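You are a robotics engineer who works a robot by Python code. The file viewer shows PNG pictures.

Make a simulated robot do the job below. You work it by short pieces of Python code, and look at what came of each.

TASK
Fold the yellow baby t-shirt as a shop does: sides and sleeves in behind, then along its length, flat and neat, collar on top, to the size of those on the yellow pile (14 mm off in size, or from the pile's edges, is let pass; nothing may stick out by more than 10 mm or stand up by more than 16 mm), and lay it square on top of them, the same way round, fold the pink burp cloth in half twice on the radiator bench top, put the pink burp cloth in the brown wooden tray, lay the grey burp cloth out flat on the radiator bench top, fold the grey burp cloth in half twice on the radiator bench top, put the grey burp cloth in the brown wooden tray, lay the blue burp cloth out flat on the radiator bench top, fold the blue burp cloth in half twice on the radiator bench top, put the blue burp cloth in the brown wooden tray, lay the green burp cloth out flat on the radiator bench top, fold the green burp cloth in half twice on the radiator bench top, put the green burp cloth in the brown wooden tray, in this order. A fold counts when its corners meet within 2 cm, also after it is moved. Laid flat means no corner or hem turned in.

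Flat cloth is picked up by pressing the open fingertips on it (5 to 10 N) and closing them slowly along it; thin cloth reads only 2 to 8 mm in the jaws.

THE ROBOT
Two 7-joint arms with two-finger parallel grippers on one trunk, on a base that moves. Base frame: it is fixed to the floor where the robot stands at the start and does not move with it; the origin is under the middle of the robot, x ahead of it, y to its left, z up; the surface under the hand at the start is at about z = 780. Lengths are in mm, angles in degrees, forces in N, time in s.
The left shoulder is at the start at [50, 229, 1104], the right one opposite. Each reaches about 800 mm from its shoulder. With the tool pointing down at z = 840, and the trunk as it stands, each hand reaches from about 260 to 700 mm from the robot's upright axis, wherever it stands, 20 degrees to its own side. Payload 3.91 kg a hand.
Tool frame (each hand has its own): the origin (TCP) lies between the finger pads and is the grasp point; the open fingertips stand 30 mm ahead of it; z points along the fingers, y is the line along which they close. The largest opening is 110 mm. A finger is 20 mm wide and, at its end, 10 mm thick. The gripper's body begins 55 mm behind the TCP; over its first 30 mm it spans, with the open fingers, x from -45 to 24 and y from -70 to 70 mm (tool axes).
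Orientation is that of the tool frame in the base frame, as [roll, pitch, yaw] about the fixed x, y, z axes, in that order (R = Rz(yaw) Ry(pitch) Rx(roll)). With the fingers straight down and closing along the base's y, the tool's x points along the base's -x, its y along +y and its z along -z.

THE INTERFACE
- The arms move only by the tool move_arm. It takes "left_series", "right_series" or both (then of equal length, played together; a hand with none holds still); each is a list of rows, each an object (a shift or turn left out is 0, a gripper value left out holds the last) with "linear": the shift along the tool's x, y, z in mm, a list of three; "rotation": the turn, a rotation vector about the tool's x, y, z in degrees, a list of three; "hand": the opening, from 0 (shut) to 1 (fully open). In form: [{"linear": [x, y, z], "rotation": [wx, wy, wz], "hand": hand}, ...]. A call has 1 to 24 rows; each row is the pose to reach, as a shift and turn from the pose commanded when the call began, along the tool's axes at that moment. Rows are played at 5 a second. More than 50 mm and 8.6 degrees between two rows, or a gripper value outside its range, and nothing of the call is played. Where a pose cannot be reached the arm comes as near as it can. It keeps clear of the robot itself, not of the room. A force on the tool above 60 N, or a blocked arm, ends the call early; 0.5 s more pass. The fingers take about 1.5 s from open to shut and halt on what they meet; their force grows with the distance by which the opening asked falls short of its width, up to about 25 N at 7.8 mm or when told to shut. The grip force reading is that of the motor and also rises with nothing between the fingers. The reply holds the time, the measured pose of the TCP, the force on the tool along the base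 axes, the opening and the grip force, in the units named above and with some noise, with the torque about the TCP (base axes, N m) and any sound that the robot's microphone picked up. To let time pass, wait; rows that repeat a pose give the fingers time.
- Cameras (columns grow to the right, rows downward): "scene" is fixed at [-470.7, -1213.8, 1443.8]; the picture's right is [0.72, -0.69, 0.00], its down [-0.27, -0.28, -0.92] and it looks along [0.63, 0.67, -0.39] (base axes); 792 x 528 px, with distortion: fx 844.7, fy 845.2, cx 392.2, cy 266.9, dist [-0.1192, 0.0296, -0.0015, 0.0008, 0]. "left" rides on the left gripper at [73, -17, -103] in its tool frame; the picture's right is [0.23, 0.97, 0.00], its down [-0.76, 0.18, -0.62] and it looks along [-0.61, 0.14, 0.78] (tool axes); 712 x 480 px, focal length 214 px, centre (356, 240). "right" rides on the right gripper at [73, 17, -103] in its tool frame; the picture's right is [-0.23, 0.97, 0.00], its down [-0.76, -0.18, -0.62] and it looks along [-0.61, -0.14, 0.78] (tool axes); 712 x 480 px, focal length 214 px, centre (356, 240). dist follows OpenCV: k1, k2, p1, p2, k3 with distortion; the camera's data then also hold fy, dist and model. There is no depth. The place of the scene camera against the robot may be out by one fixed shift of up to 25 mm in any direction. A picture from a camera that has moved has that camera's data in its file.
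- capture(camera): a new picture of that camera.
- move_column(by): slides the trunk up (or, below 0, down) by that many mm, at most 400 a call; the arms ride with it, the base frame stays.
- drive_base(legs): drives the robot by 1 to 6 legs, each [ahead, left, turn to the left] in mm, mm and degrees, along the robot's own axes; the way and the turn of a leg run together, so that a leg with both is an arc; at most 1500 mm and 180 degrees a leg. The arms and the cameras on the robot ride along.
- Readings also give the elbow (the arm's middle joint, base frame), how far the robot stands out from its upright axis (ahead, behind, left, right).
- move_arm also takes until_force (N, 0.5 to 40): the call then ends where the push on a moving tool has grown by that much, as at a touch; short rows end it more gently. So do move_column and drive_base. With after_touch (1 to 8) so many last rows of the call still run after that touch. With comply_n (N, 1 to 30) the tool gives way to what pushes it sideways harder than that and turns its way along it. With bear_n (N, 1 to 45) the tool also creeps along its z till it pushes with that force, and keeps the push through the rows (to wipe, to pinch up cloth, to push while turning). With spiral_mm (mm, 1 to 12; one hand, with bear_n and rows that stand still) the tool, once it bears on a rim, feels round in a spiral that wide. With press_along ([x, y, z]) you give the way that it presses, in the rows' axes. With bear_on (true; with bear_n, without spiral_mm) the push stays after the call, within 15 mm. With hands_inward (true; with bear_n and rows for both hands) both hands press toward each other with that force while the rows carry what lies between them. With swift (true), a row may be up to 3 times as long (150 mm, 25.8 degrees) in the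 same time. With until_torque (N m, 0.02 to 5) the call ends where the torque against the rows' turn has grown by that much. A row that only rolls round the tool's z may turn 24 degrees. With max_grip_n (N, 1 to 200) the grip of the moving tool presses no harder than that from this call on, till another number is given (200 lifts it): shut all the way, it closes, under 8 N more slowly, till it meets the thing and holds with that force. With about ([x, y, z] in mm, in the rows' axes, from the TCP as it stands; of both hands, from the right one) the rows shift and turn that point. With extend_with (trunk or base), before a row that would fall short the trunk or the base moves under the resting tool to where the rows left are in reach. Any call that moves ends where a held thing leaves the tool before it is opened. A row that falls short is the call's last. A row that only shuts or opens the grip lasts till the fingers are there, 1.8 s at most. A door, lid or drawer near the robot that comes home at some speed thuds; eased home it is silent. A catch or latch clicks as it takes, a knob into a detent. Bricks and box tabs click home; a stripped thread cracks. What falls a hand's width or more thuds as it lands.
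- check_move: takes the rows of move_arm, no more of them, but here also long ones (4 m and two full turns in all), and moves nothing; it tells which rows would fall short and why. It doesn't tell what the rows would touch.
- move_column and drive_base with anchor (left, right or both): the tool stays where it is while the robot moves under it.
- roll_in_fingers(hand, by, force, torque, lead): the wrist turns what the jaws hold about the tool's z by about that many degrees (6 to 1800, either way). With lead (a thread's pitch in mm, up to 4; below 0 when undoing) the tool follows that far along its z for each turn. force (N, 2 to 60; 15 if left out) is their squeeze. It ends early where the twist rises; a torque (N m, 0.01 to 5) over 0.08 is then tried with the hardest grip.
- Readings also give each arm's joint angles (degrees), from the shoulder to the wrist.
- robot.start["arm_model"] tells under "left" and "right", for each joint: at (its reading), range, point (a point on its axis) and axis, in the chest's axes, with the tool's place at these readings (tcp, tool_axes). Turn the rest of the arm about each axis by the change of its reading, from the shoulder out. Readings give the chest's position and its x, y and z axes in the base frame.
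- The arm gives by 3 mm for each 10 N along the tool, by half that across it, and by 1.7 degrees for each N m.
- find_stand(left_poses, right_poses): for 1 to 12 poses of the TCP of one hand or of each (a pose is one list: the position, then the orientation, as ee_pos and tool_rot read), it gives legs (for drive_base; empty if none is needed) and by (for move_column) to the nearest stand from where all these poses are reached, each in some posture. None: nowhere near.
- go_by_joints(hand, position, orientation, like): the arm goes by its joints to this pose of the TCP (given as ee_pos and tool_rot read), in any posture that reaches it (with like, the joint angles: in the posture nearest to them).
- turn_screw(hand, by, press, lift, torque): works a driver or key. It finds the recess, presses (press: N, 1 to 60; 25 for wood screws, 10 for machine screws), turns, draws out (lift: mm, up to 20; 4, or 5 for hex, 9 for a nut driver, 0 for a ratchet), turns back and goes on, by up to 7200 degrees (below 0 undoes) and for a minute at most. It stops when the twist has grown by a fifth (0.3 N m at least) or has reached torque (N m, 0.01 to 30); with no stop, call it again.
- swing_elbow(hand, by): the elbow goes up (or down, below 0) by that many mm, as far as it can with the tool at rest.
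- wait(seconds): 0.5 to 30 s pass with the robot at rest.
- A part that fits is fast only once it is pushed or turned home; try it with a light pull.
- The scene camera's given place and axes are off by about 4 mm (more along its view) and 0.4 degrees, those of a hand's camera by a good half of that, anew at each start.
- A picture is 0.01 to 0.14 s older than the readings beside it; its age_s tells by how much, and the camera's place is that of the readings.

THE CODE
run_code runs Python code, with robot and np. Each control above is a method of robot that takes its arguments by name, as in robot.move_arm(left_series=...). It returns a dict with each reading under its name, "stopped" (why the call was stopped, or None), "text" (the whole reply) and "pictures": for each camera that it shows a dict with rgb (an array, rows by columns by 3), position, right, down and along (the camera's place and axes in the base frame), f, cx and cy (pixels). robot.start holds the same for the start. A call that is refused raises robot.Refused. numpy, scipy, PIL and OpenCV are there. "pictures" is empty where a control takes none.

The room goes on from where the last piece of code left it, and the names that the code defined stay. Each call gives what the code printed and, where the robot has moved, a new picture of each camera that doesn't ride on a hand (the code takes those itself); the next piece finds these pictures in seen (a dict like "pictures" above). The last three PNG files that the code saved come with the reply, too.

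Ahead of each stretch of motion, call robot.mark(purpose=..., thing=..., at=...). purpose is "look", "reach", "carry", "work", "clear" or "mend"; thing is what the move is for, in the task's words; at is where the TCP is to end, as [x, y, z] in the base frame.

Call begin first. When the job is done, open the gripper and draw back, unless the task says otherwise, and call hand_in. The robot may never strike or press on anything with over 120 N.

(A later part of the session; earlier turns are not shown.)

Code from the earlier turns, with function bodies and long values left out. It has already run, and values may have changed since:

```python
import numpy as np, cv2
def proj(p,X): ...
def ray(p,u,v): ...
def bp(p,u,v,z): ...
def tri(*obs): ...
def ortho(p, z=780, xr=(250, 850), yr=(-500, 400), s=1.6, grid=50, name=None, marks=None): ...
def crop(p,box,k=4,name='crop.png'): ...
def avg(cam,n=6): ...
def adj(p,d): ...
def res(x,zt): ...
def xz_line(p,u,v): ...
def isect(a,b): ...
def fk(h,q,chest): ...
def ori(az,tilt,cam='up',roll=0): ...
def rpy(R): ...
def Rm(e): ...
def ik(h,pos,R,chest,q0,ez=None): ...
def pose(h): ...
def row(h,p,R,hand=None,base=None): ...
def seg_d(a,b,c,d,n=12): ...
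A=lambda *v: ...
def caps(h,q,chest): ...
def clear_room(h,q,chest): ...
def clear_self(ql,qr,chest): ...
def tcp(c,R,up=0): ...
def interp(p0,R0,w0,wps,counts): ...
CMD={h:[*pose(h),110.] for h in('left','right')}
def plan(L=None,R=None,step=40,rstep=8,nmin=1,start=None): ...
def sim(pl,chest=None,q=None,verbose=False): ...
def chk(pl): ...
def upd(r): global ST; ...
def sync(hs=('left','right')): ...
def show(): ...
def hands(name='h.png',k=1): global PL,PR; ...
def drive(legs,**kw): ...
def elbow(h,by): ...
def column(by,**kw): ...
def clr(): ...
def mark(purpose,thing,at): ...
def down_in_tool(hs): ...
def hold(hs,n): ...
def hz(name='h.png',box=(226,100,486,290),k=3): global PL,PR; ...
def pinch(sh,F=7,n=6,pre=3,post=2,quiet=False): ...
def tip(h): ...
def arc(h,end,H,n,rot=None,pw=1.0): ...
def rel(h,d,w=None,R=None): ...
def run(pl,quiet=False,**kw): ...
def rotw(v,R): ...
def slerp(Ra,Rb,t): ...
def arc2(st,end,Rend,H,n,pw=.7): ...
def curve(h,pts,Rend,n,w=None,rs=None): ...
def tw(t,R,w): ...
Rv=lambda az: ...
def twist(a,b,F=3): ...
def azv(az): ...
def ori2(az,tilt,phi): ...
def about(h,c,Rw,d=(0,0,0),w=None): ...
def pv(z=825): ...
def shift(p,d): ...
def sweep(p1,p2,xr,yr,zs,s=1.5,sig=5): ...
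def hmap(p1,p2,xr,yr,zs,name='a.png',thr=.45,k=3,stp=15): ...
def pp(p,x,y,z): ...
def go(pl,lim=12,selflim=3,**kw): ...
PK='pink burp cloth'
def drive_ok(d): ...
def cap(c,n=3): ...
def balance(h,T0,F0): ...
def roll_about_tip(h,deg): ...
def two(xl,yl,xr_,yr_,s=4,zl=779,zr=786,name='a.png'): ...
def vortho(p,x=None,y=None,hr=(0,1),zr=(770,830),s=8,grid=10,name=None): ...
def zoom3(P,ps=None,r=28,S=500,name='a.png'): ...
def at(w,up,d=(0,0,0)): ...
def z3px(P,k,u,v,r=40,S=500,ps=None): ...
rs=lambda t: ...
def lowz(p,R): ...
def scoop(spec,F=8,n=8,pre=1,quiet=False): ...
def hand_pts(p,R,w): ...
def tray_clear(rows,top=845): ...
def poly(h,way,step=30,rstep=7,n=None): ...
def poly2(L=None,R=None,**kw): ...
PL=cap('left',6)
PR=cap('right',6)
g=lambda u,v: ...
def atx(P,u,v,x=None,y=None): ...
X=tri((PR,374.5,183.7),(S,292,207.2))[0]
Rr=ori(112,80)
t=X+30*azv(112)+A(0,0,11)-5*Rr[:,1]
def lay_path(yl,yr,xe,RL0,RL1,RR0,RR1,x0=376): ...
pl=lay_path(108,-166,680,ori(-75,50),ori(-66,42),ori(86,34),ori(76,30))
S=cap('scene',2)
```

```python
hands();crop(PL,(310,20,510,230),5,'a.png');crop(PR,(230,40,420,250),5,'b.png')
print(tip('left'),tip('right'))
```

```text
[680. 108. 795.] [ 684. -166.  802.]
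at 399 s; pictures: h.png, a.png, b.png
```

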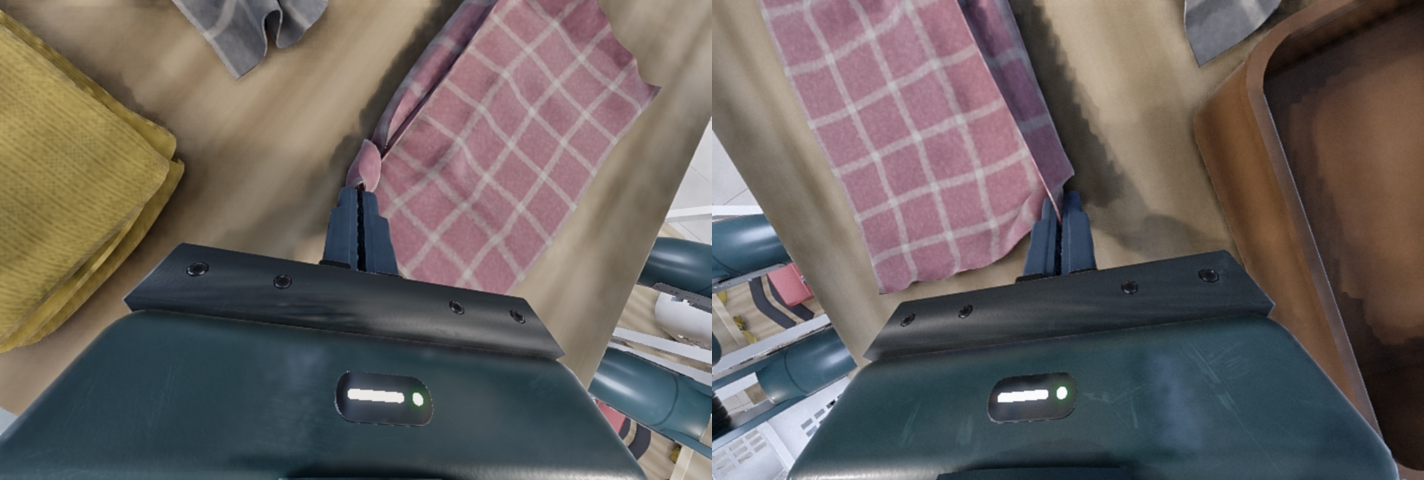

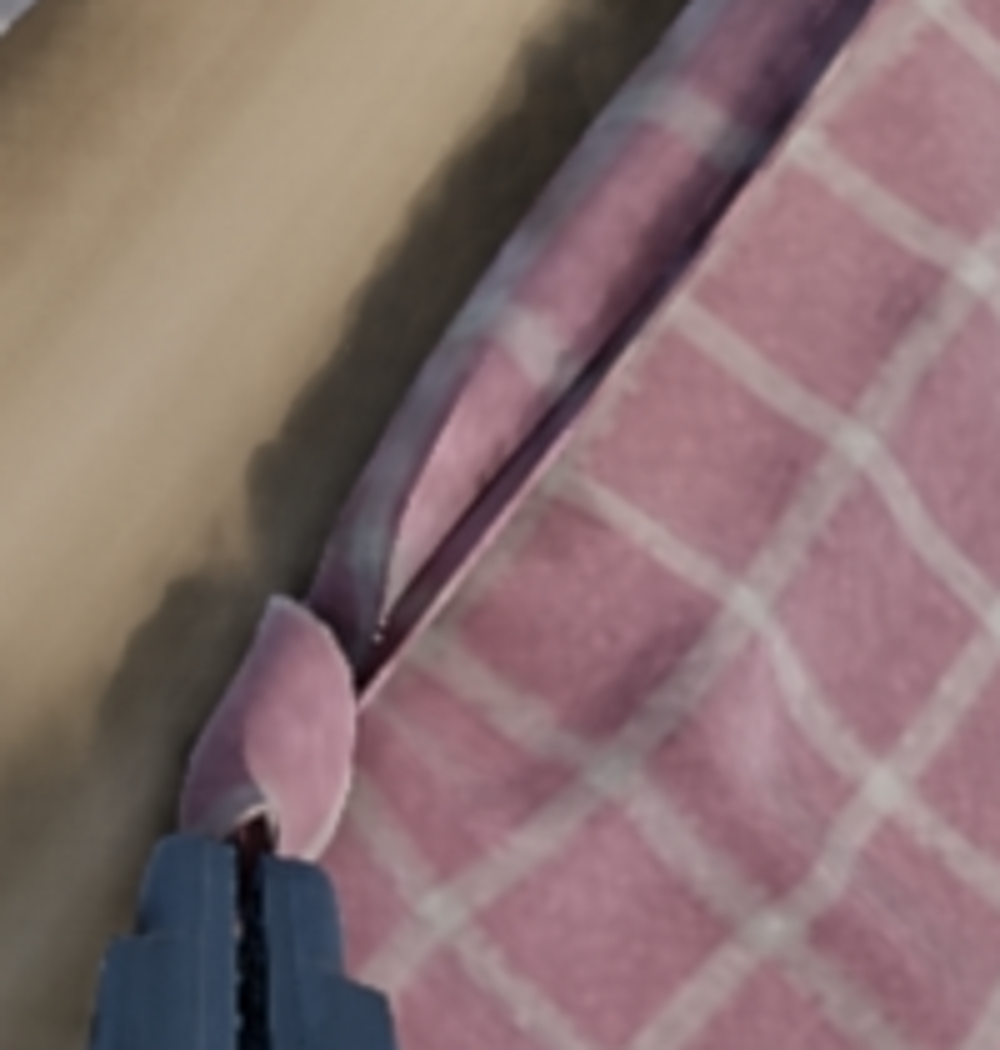

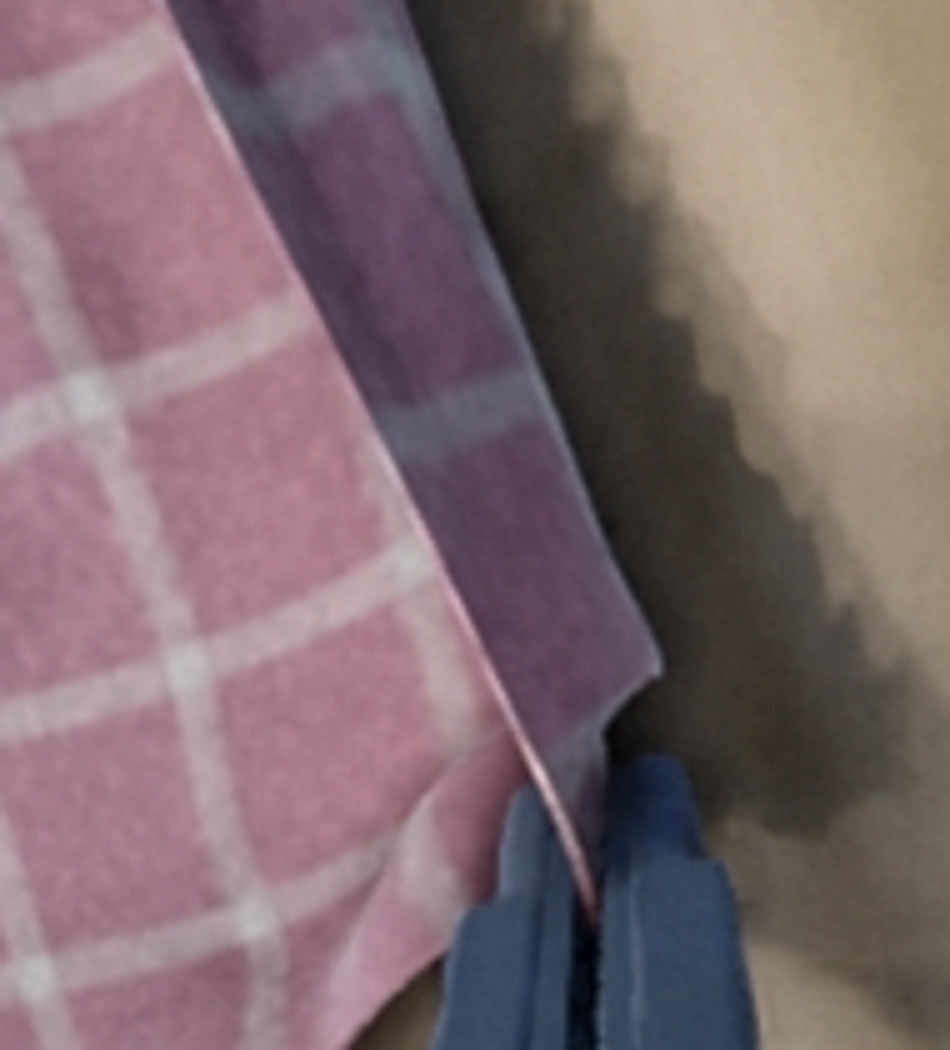

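```python
mark('work',PK,CMD['right'][0])
c0={h:[CMD[h][0].copy(),CMD[h][1],CMD[h][2]] for h in CMD}
r=drive([[72,0,0]],anchor='both')
for h in CMD:CMD[h][2]=0
print(tip('left'),tip('right'));clr()
RL=rotw((0,32,0),ori(-72,44));RR=rotw((0,34,0),ori(80,18))
pl=poly2(L=[((692,110,800),RL,0)],R=[((698,-168,803),RR,0)],step=10)
print([lowz(*pl[h][-1][:2]) for h in pl],tray_clear(pl['right']))
sim(pl);chk(pl)
```

```text
t 401.1 stopped None base [100.1, -89.9, -0.0] chest [100.1, -89.2, 1104.4]
  left [672.0, 125.7, 817.0] [179.9, -42.1, -66.1] F [0.3, -1.2, 0.2] w 2.2 g 20.3 elb [349.9, 360.0, 1016.1] q [65, 49, -77, 76, -71, 50, -54] err [0. 0. 0.]
  right [680.8, -181.1, 827.7] [179.7, -30.2, 76.3] F [0.0, 0.6, -0.8] w 2.0 g 24.7 elb [428.9, -452.2, 1073.1] q [85, 29, -102, 70, -68, 50, -44] err [0. 0. 0.]
[680.10064851 107.29060921 794.74075867] [ 684.52659024 -166.47614566  801.77211136]
[(96, 'wrist', 'lstrut'), (49, 'fore', 'rstrut')] (241, 'fing', 'fing')
[np.float64(805.0342471960777), np.float64(826.648316423743)] (np.float64(0.0), 4, [785.0, -223.0, 839.0])
sim 6 rows {'left': (64, 'wrist', 'lstrut', 5), 'lefterr': np.float64(2.6), 'right': (42, 'fore', 'rstrut', 1), 'righterr': np.float64(51.2), 'self': (242, 'fing', 'fing', 0)}
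check: right hand would fall short: row 5, 6 (row 5: the arm is stretched; short by 9.0 mm and 9.0 degrees; no clear posture reaches the last pose from here; it does with the base 100.0 mm ahead and 0.0 to the left and the trunk moved by -150.0; with extend_with the robot looks for a place from which the rows are in reach)
at 401 s; pictures: scene
```

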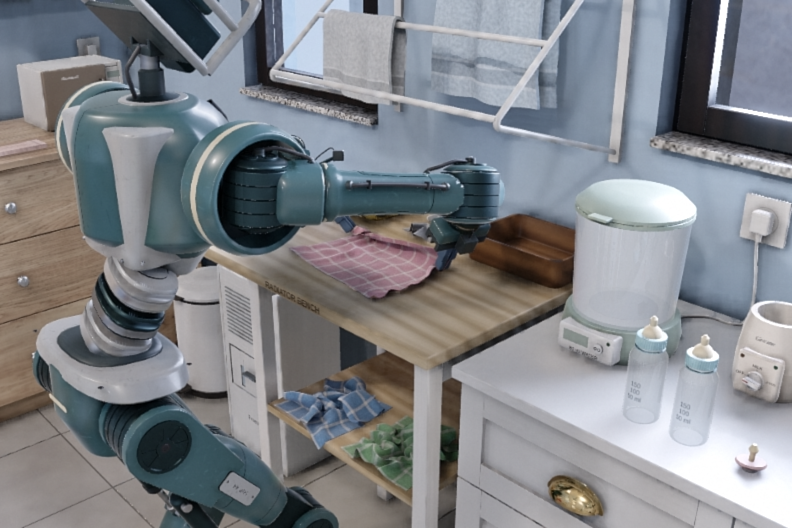

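```python
RL=rotw((0,30,0),ori(-72,44));RR=rotw((0,12,0),ori(82,20))
pl=poly2(L=[((690,110,798),RL,0)],R=[((692,-168,802),RR,0)],step=10)
print(tray_clear(pl['right']))
mark('work',PK,pl['right'][-1][0])
go(pl,quiet=True)
hands();crop(PL,(290,20,510,230),4,'a.png');crop(PR,(230,40,420,250),4,'b.png');show()
```

```text
(np.float64(21.4), 4, [765.0, -239.0, 856.0])
{'left': (67, 'wrist', 'lstrut'), 'right': (39, 'fore', 'rstrut'), 'self': (242, 'fing', 'fing')}
  reply: ['stops so far: 1']
t 402.8 stopped None base [99.8, -89.9, -0.0] chest [99.3, -89.4, 1104.3]
  left [694.3, 129.8, 820.5] [147.2, -29.5, -52.1] F [0.5, -0.5, 0.0] w 2.2 g 21.1 elb [434.9, 232.9, 1026.0] q [74, 21, -78, 21, -60, 91, -66] err [-0.9 -0.   0.6]
  right [695.9, -177.9, 830.7] [-167.5, -17.9, 77.8] F [0.0, 0.3, -0.8] w 2.0 g 25.0 elb [455.0, -362.1, 1070.0] q [84, 12, -102, 40, -61, 77, -57] err [-0.6  0.3  0.8]
at 403 s; pictures: scene, h.png, a.png, b.png
```

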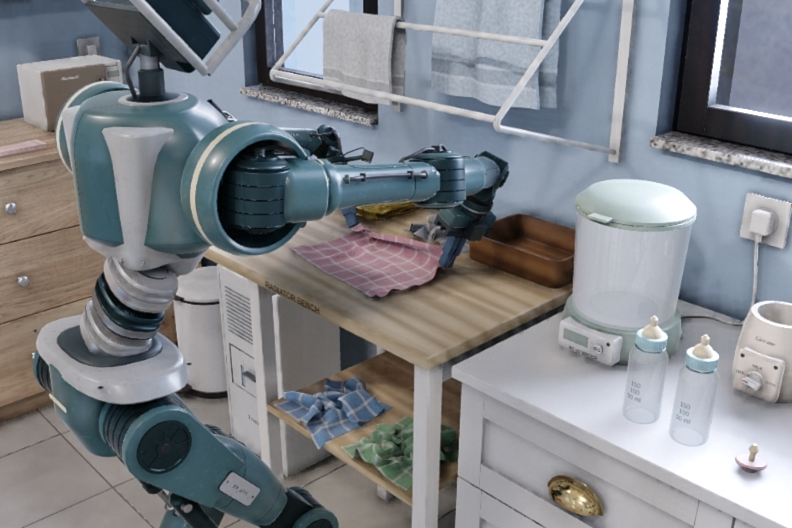

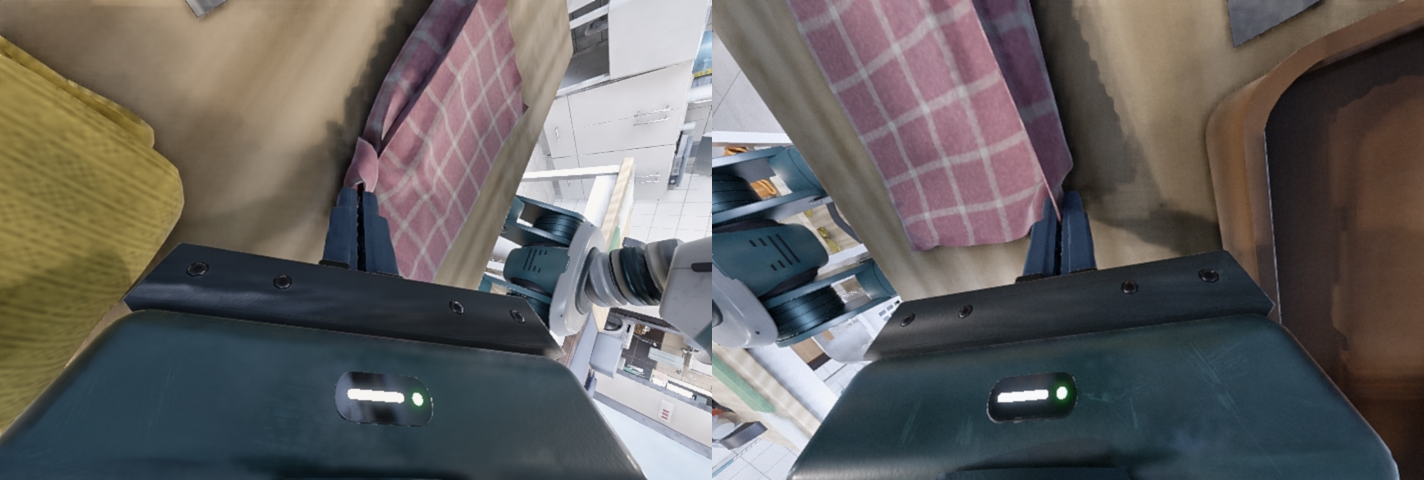

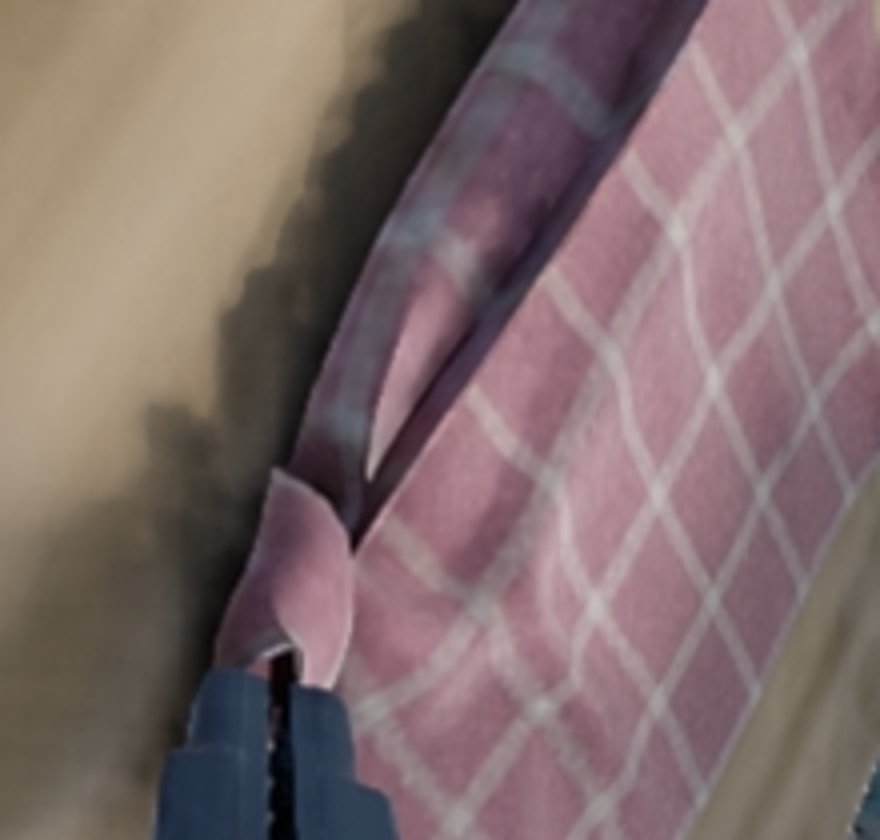

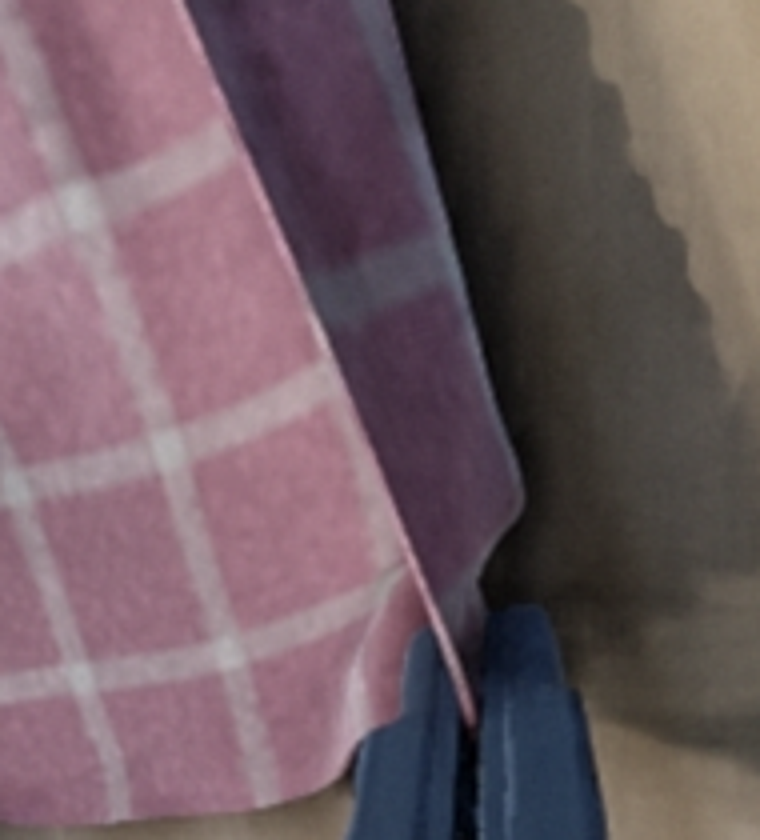

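```python
RL=CMD['left'][1]
pl={'left':poly('left',[((694,111,808),RL,2),((696,113,812),RL,28),((692,145,850),slerp(RL,ori(-50,42),.45),30),((660,150,880),ori(-45,42),30)],step=22)}
mark('clear',PK,pl['left'][-1][0])
go(pl,quiet=True)
hands();S=cap('scene',2);crop(S,(270,180,490,320),5,'s.png');show()
```

```text
{'left': (24, 'wrist', 'lstrut'), 'self': (245, 'fing', 'fing')}
  reply: ['stops so far: 1']
t 405.1 stopped None base [99.9, -89.9, -0.0] chest [99.4, -89.4, 1104.3]
  left [645.2, 164.5, 902.9] [-179.8, -42.0, -45.1] F [-0.3, -0.3, -0.2] w 30.8 g 0.2 elb [299.0, 409.1, 1066.1] q [75, 64, -81, 99, -88, 45, -14] err [-0.6  0.3  0.6]
  right [696.0, -177.8, 830.4] [-167.5, -17.9, 77.7] F [0.1, 0.0, -0.7] w 2.0 g 25.1 elb [455.0, -362.1, 1070.0] q [84, 12, -102, 40, -61, 77, -57] err [-0.5  0.4  0.5]
at 405 s; pictures: scene, h.png, s.png
```

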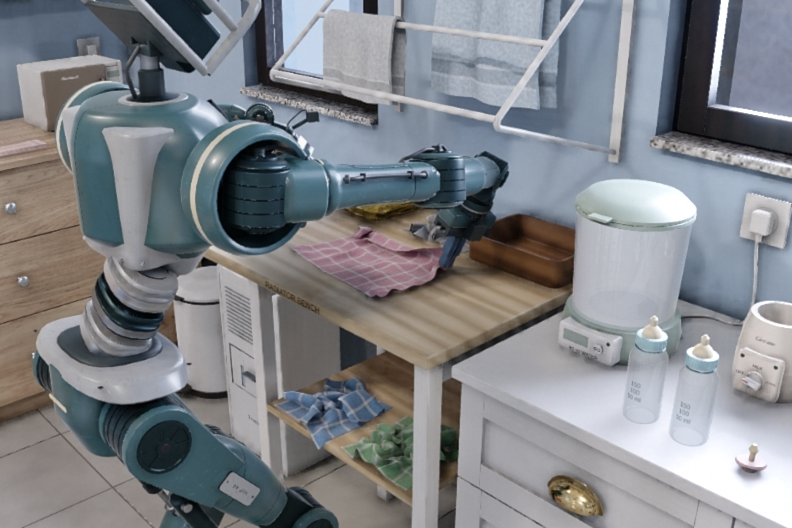

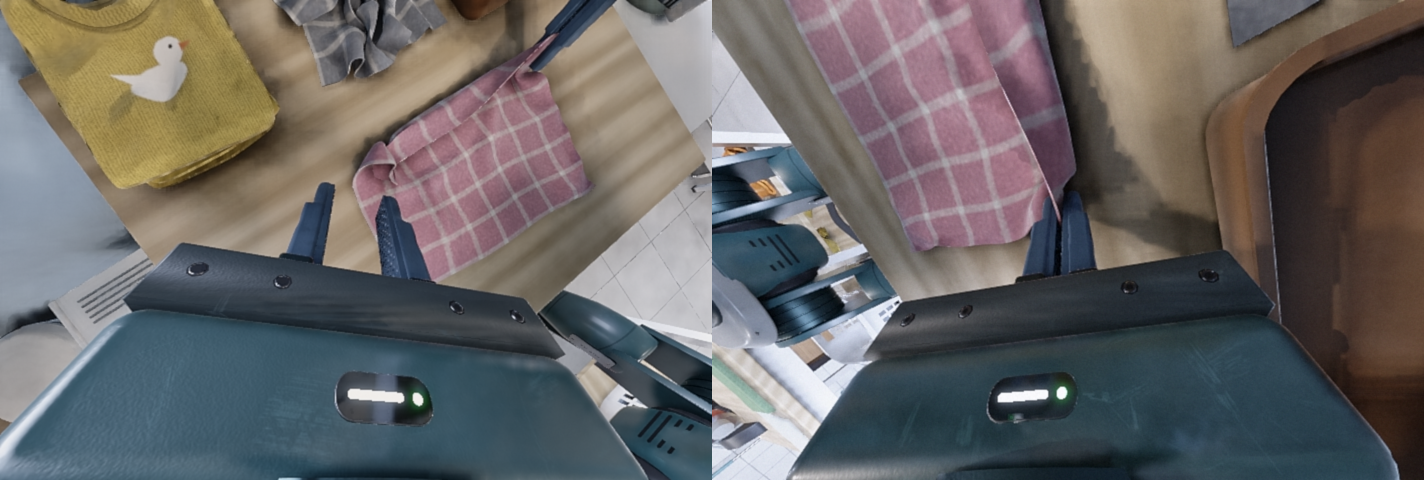

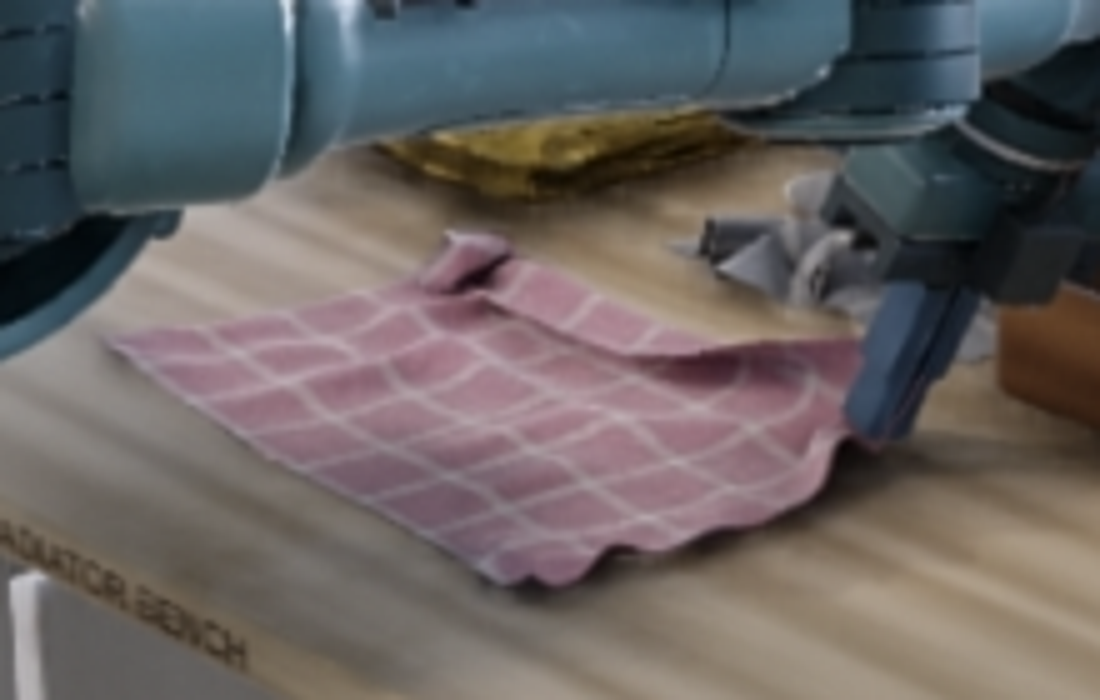

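```python
crop(PL,(340,120,440,220),10,'a.png')
ortho(PL,785,xr=(440,760),yr=(-220,170),s=3,grid=20,name='b.png')
crop(S,(345,218,395,253),20,'s.png')
```

```text
at 405 s; pictures: a.png, b.png, s.png
```

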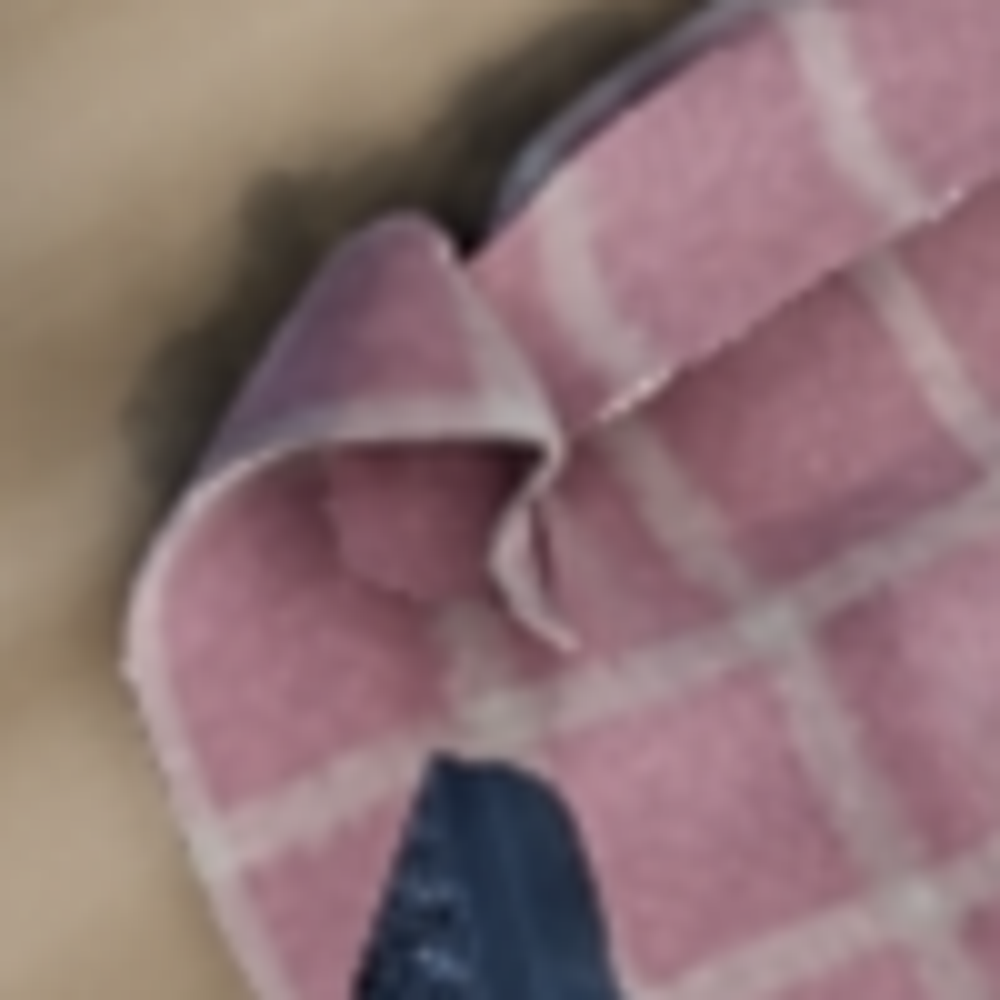

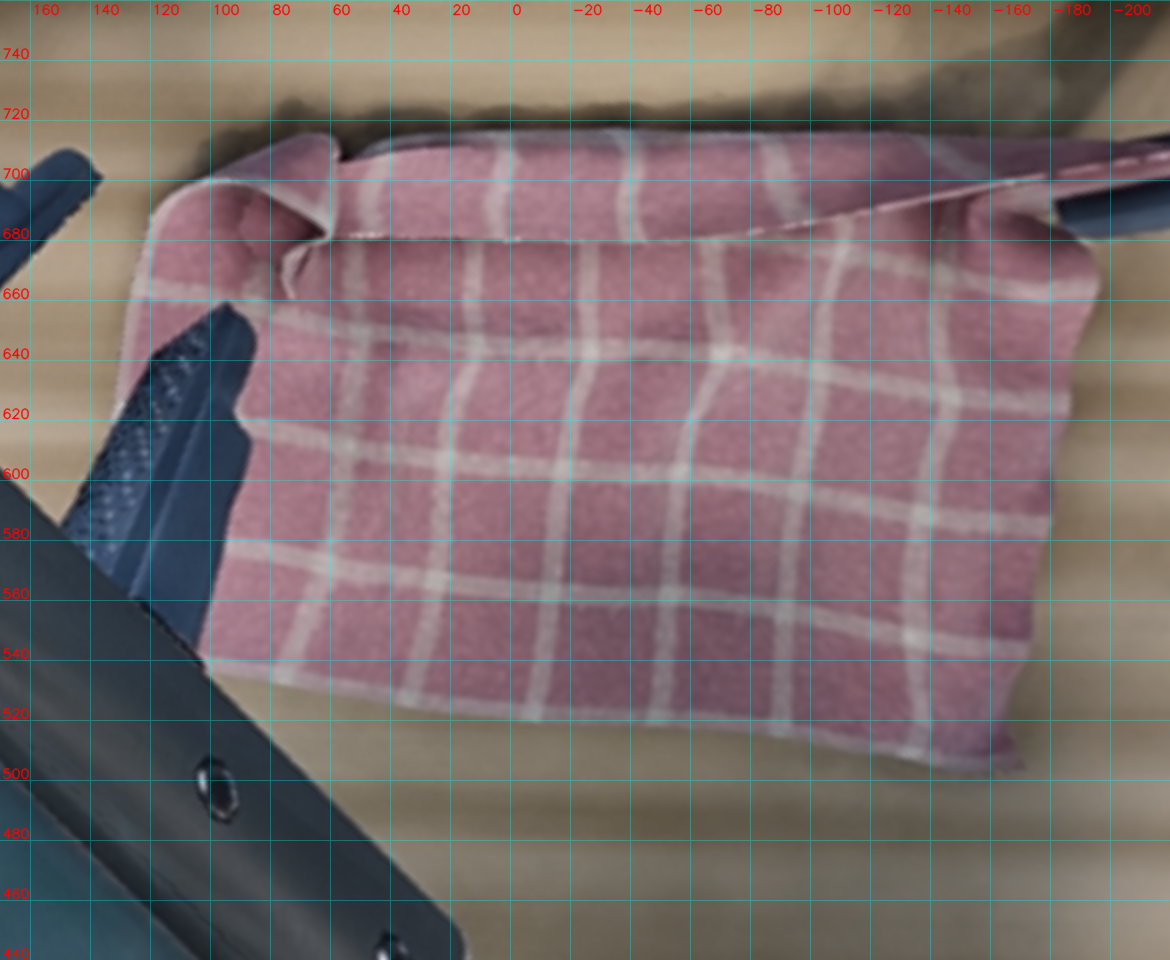

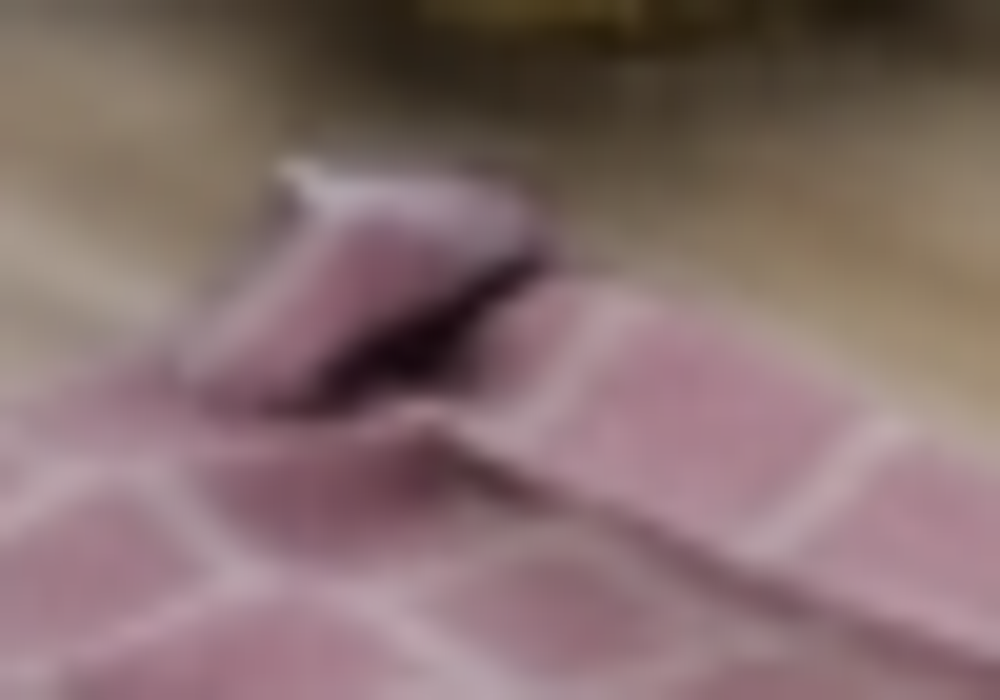

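```python
Rp=ori(-28,44)
pl={'left':poly('left',[((650,20,850),Rp,0),((655,-78,800),Rp,0),((668,-86,790),Rp,0)],step=36)}
mark('mend',PK,pl['left'][-1][0])
go(pl,quiet=True)
hands();crop(PL,(240,60,500,240),4,'a.png');show()
```

```text
{'left': (49, 'wrist', 'lstrut'), 'self': (51, 'fing', 'fing')}
  reply: ['stops so far: 1']
t 407.3 stopped None base [99.9, -89.9, -0.0] chest [99.3, -89.3, 1104.2]
  left [648.7, -76.1, 811.4] [-179.9, -43.8, -28.0] F [-0.2, 0.1, 0.0] w 0.0 g 19.3 elb [412.0, 258.1, 988.1] q [66, 26, -88, 95, -147, 54, 55] err [-0.9  0.1 -0.2]
  right [696.1, -177.8, 830.4] [-167.6, -17.9, 77.8] F [0.3, 0.0, -0.5] w 2.0 g 25.1 elb [455.0, -362.1, 1070.0] q [84, 12, -102, 40, -61, 77, -57] err [-0.4  0.4  0.5]
at 407 s; pictures: scene, h.png, a.png
```

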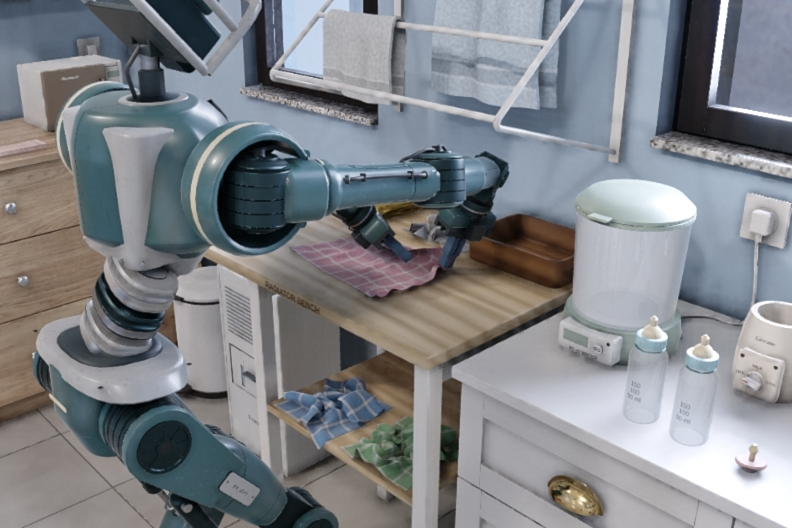

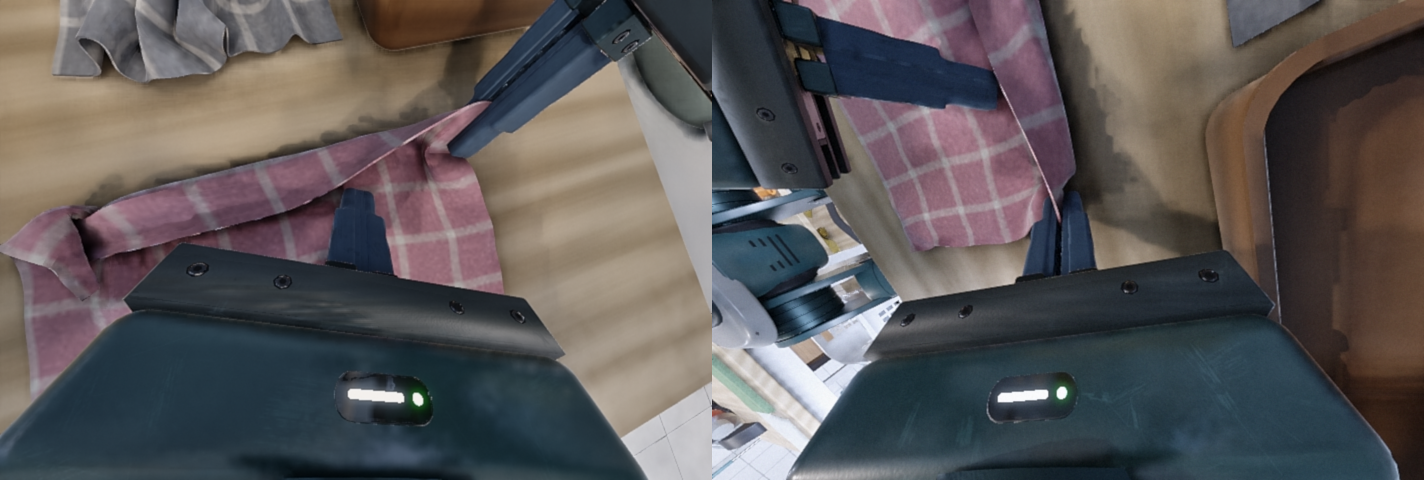

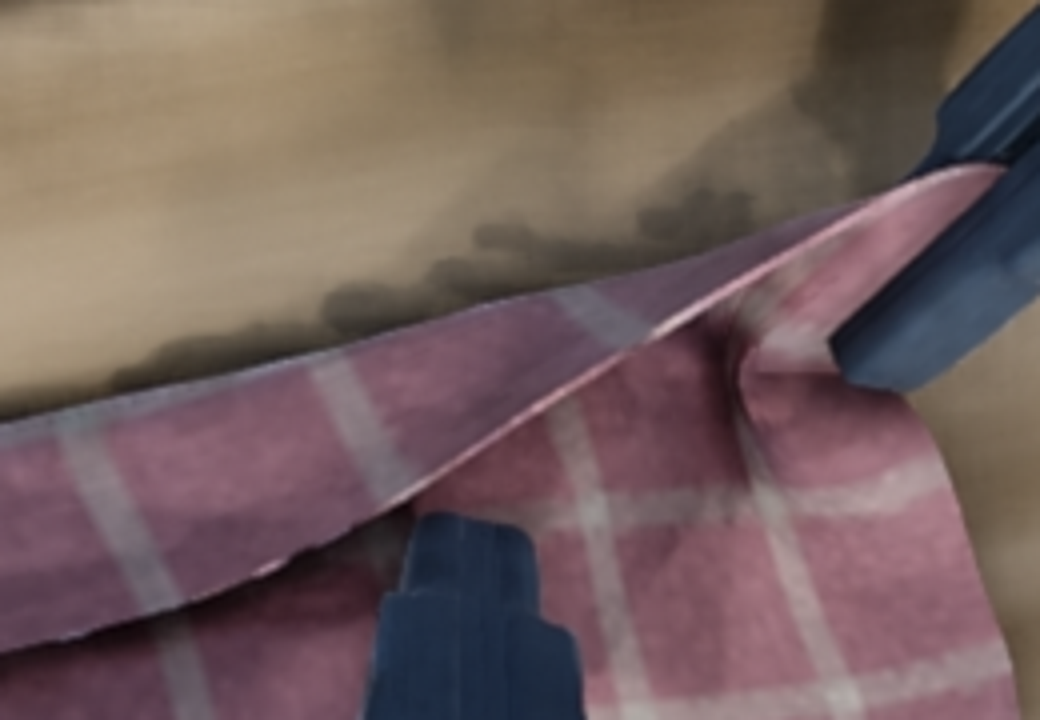

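```python
pl={'left':poly('left',[((695,-84,792),Rp,0),((720,-62,798),Rp,0),((728,0,797),Rp,0),((732,60,797),Rp,0),((743,112,799),Rp,0),((738,135,830),Rp,0),((690,130,880),Rp,0)],step=17)}
mark('mend',PK,pl['left'][-1][0])
go(pl,quiet=True)
hands();S=cap('scene',2);crop(S,(270,180,490,320),5,'s.png');show()
```

```text
{'left': (46, 'wrist', 'bar'), 'self': (47, 'fing', 'fing')}
  reply: ['stops so far: 1']
t 412.0 stopped None base [99.9, -90.0, -0.0] chest [99.4, -89.5, 1104.8]
  left [670.3, 140.3, 901.9] [-180.0, -44.2, -27.9] F [-0.3, -0.3, -0.1] w 0.0 g 19.9 elb [324.1, 394.0, 1068.9] q [78, 59, -86, 102, -114, 43, 24] err [-1.3  0.5  0.3]
  right [696.2, -177.9, 830.7] [-167.6, -17.9, 77.8] F [0.4, -0.3, -0.4] w 2.0 g 25.1 elb [455.1, -361.0, 1070.1] q [84, 12, -102, 40, -61, 77, -57] err [-0.3  0.3  0.8]
at 412 s; pictures: scene, h.png, s.png
```

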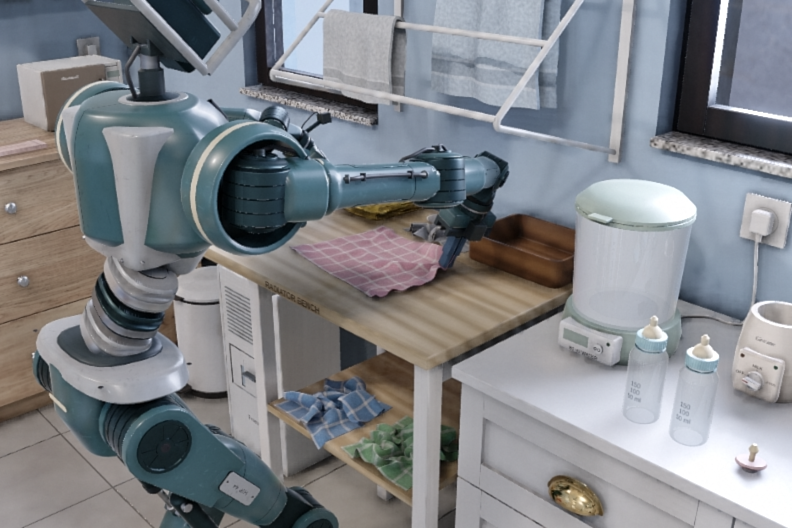

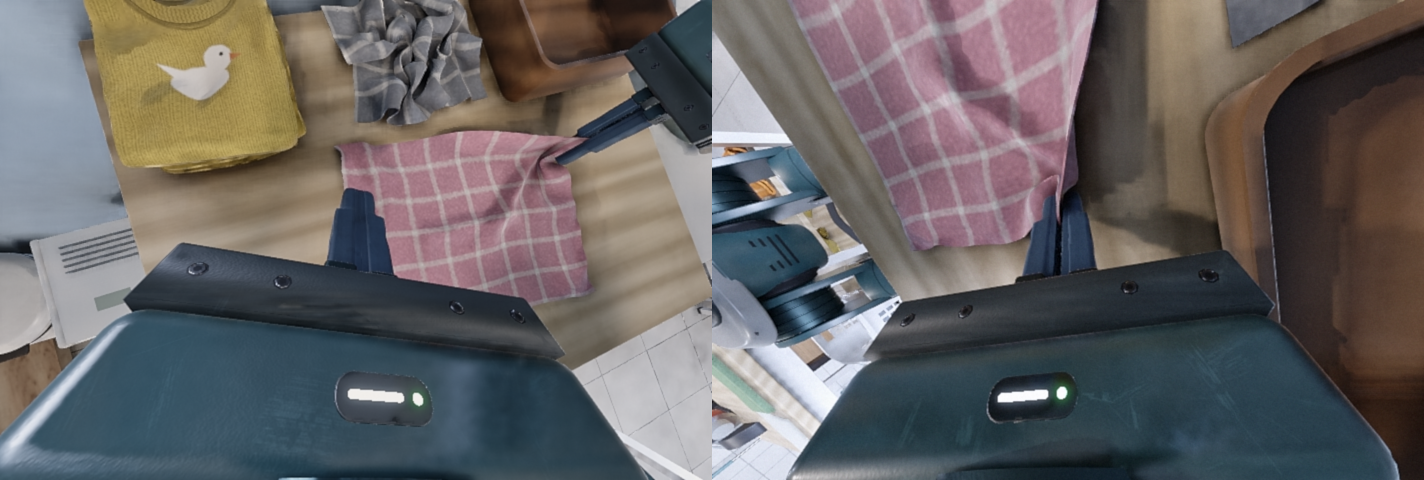

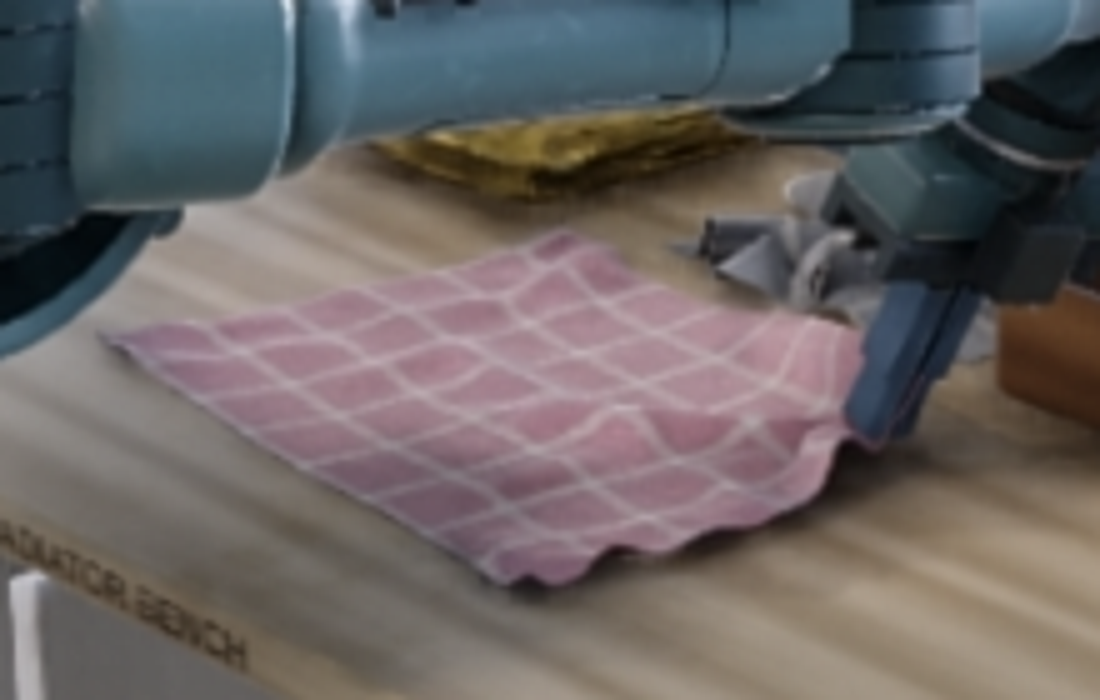

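```python
ortho(PL,780,xr=(460,820),yr=(-240,200),s=2.6,grid=20,name='b.png')
crop(PL,(320,120,400,190),10,'a.png')
```

```text
at 412 s; pictures: b.png, a.png
```

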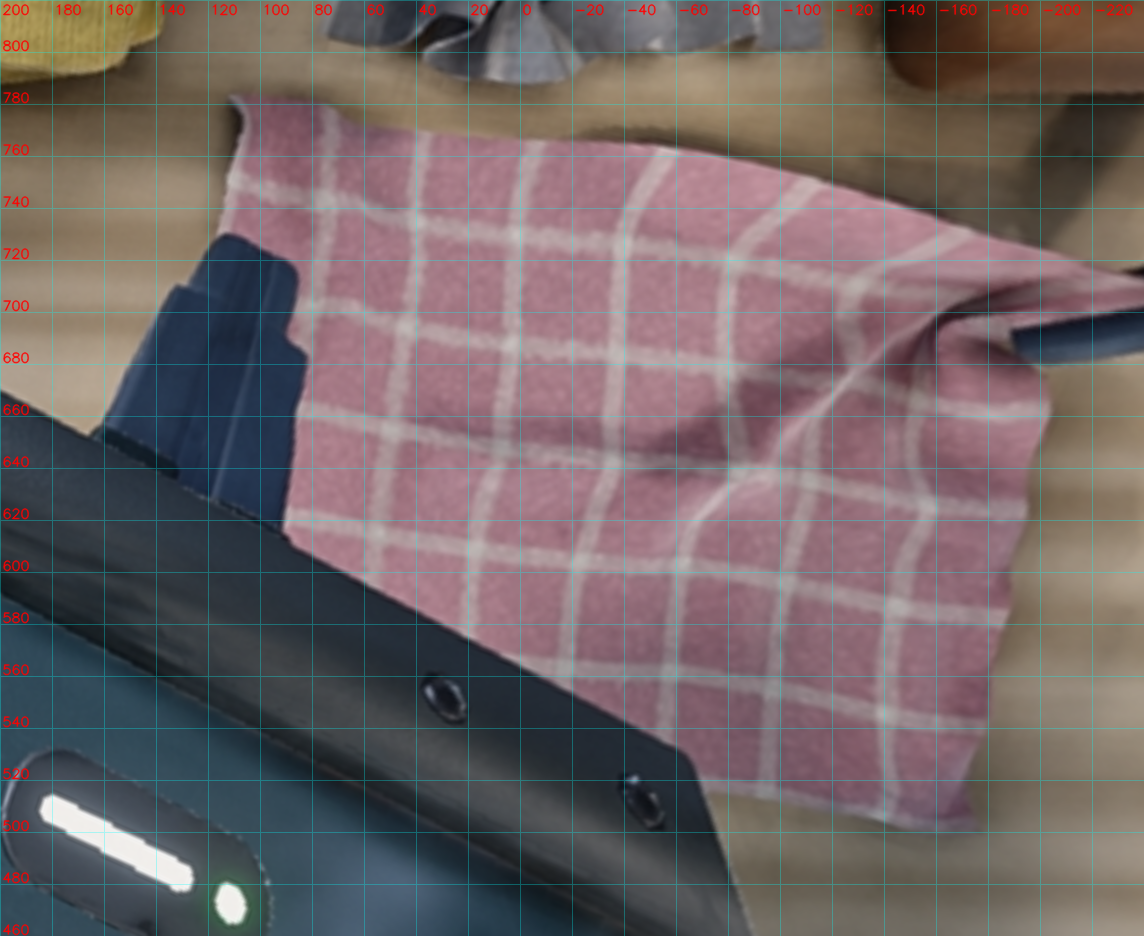

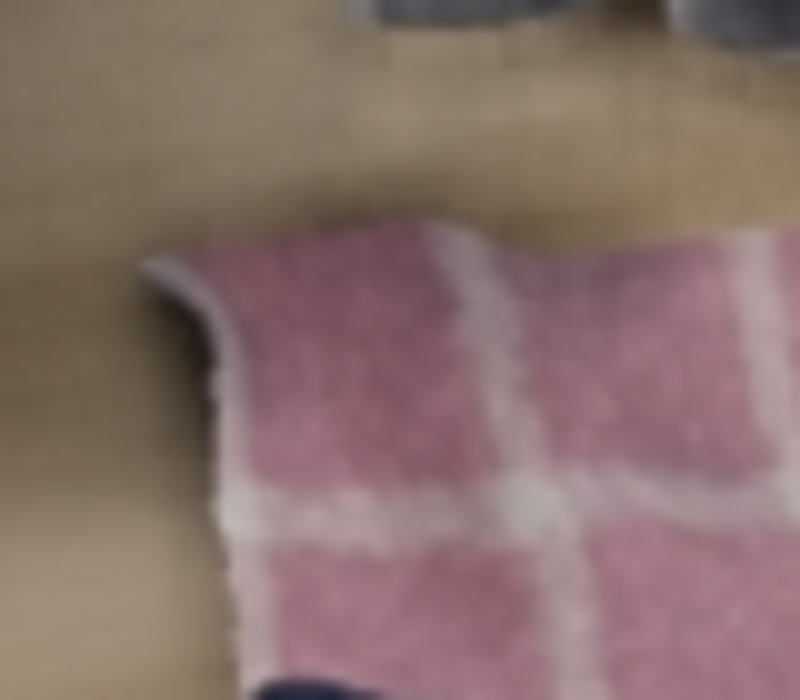

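```python
R1=ori(74,25);R2=ori(55,28)
pl={'right':poly('right',[((718,-192,799),R1,0),((722,-193,801),R1,18),((738,-197,812),R2,22),((725,-205,850),ori(45,30),26),((620,-215,870),ori(15,28),26),((520,-195,850),ori(-6,22),26)],step=26)}
print(tray_clear(pl['right']))
mark('clear',PK,pl['right'][-1][0])
go(pl,quiet=True)
hands();S=cap('scene',2);crop(S,(270,180,490,320),5,'s.png');show()
```

```text
(np.float64(19.0), 0, [768.0, -268.0, 855.0])
sim 17 rows {'right': (7, 'fore', 'rstrut', 8), 'righterr': 0, 'self': (223, 'body', 'body', 16)}
check: every row is in reach

Traceback (most recent call last):
  File "code169", line 5, in <module>
    go(pl,quiet=True)
    ~~^^^^^^^^^^^^^^^
  File "code57", line 8, in go
    if bad: print(t);raise RuntimeError('not run: %s'%bad)
                     ^^^^^^^^^^^^^^^^^^^^^^^^^^^^^^^^^^^^^
RuntimeError: not run: ['right']
at 412 s; pictures: scene
```

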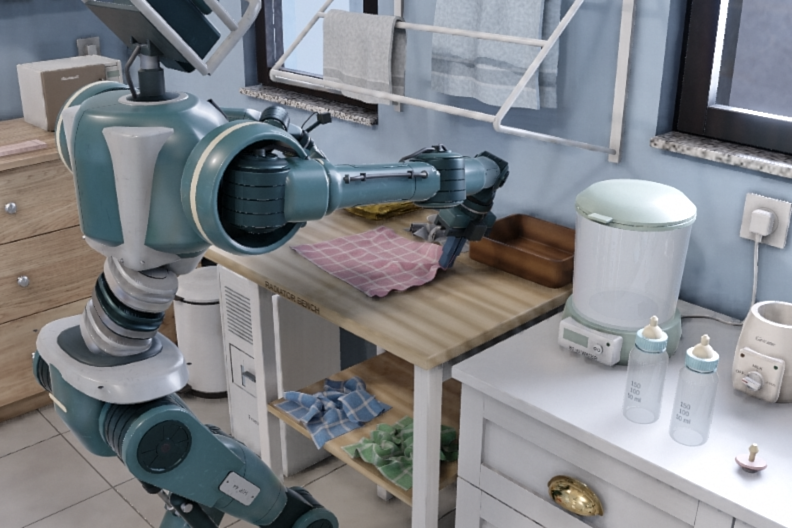

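```python
R1=ori(74,26);R2=ori(58,33)
pl={'right':poly('right',[((718,-192,799),R1,0),((722,-193,801),R1,18),((738,-197,811),R2,22),((722,-205,832),ori(42,42),26),((620,-215,838),ori(15,40),26),((520,-195,835),ori(-4,26),26)],step=26)}
print(tray_clear(pl['right']))
mark('clear',PK,pl['right'][-1][0])
go(pl,quiet=True)
hands();S=cap('scene',2);crop(S,(270,180,490,320),5,'s.png');show()
```

```text
(np.float64(18.8), 0, [767.0, -269.0, 854.0])
{'right': (38, 'fore', 'rstrut'), 'self': (229, 'body', 'body')}
  reply: ['stops so far: 1']
t 415.9 stopped None base [99.9, -89.9, -0.0] chest [99.6, -89.5, 1105.3]
  left [670.8, 140.1, 901.8] [-180.0, -44.1, -27.9] F [-0.3, -0.2, 0.0] w 0.0 g 19.2 elb [324.1, 394.0, 1068.9] q [78, 58, -86, 102, -114, 43, 23] err [-0.8  0.3  0.2]
  right [506.3, -193.7, 862.0] [-180.0, -26.0, -4.0] F [0.4, -0.7, 0.0] w 26.2 g 0.1 elb [415.9, -477.0, 1115.0] q [94, 34, -109, 126, -124, 79, 103] err [-0.6  0.4  0. ]
at 416 s; pictures: scene, h.png, s.png
```

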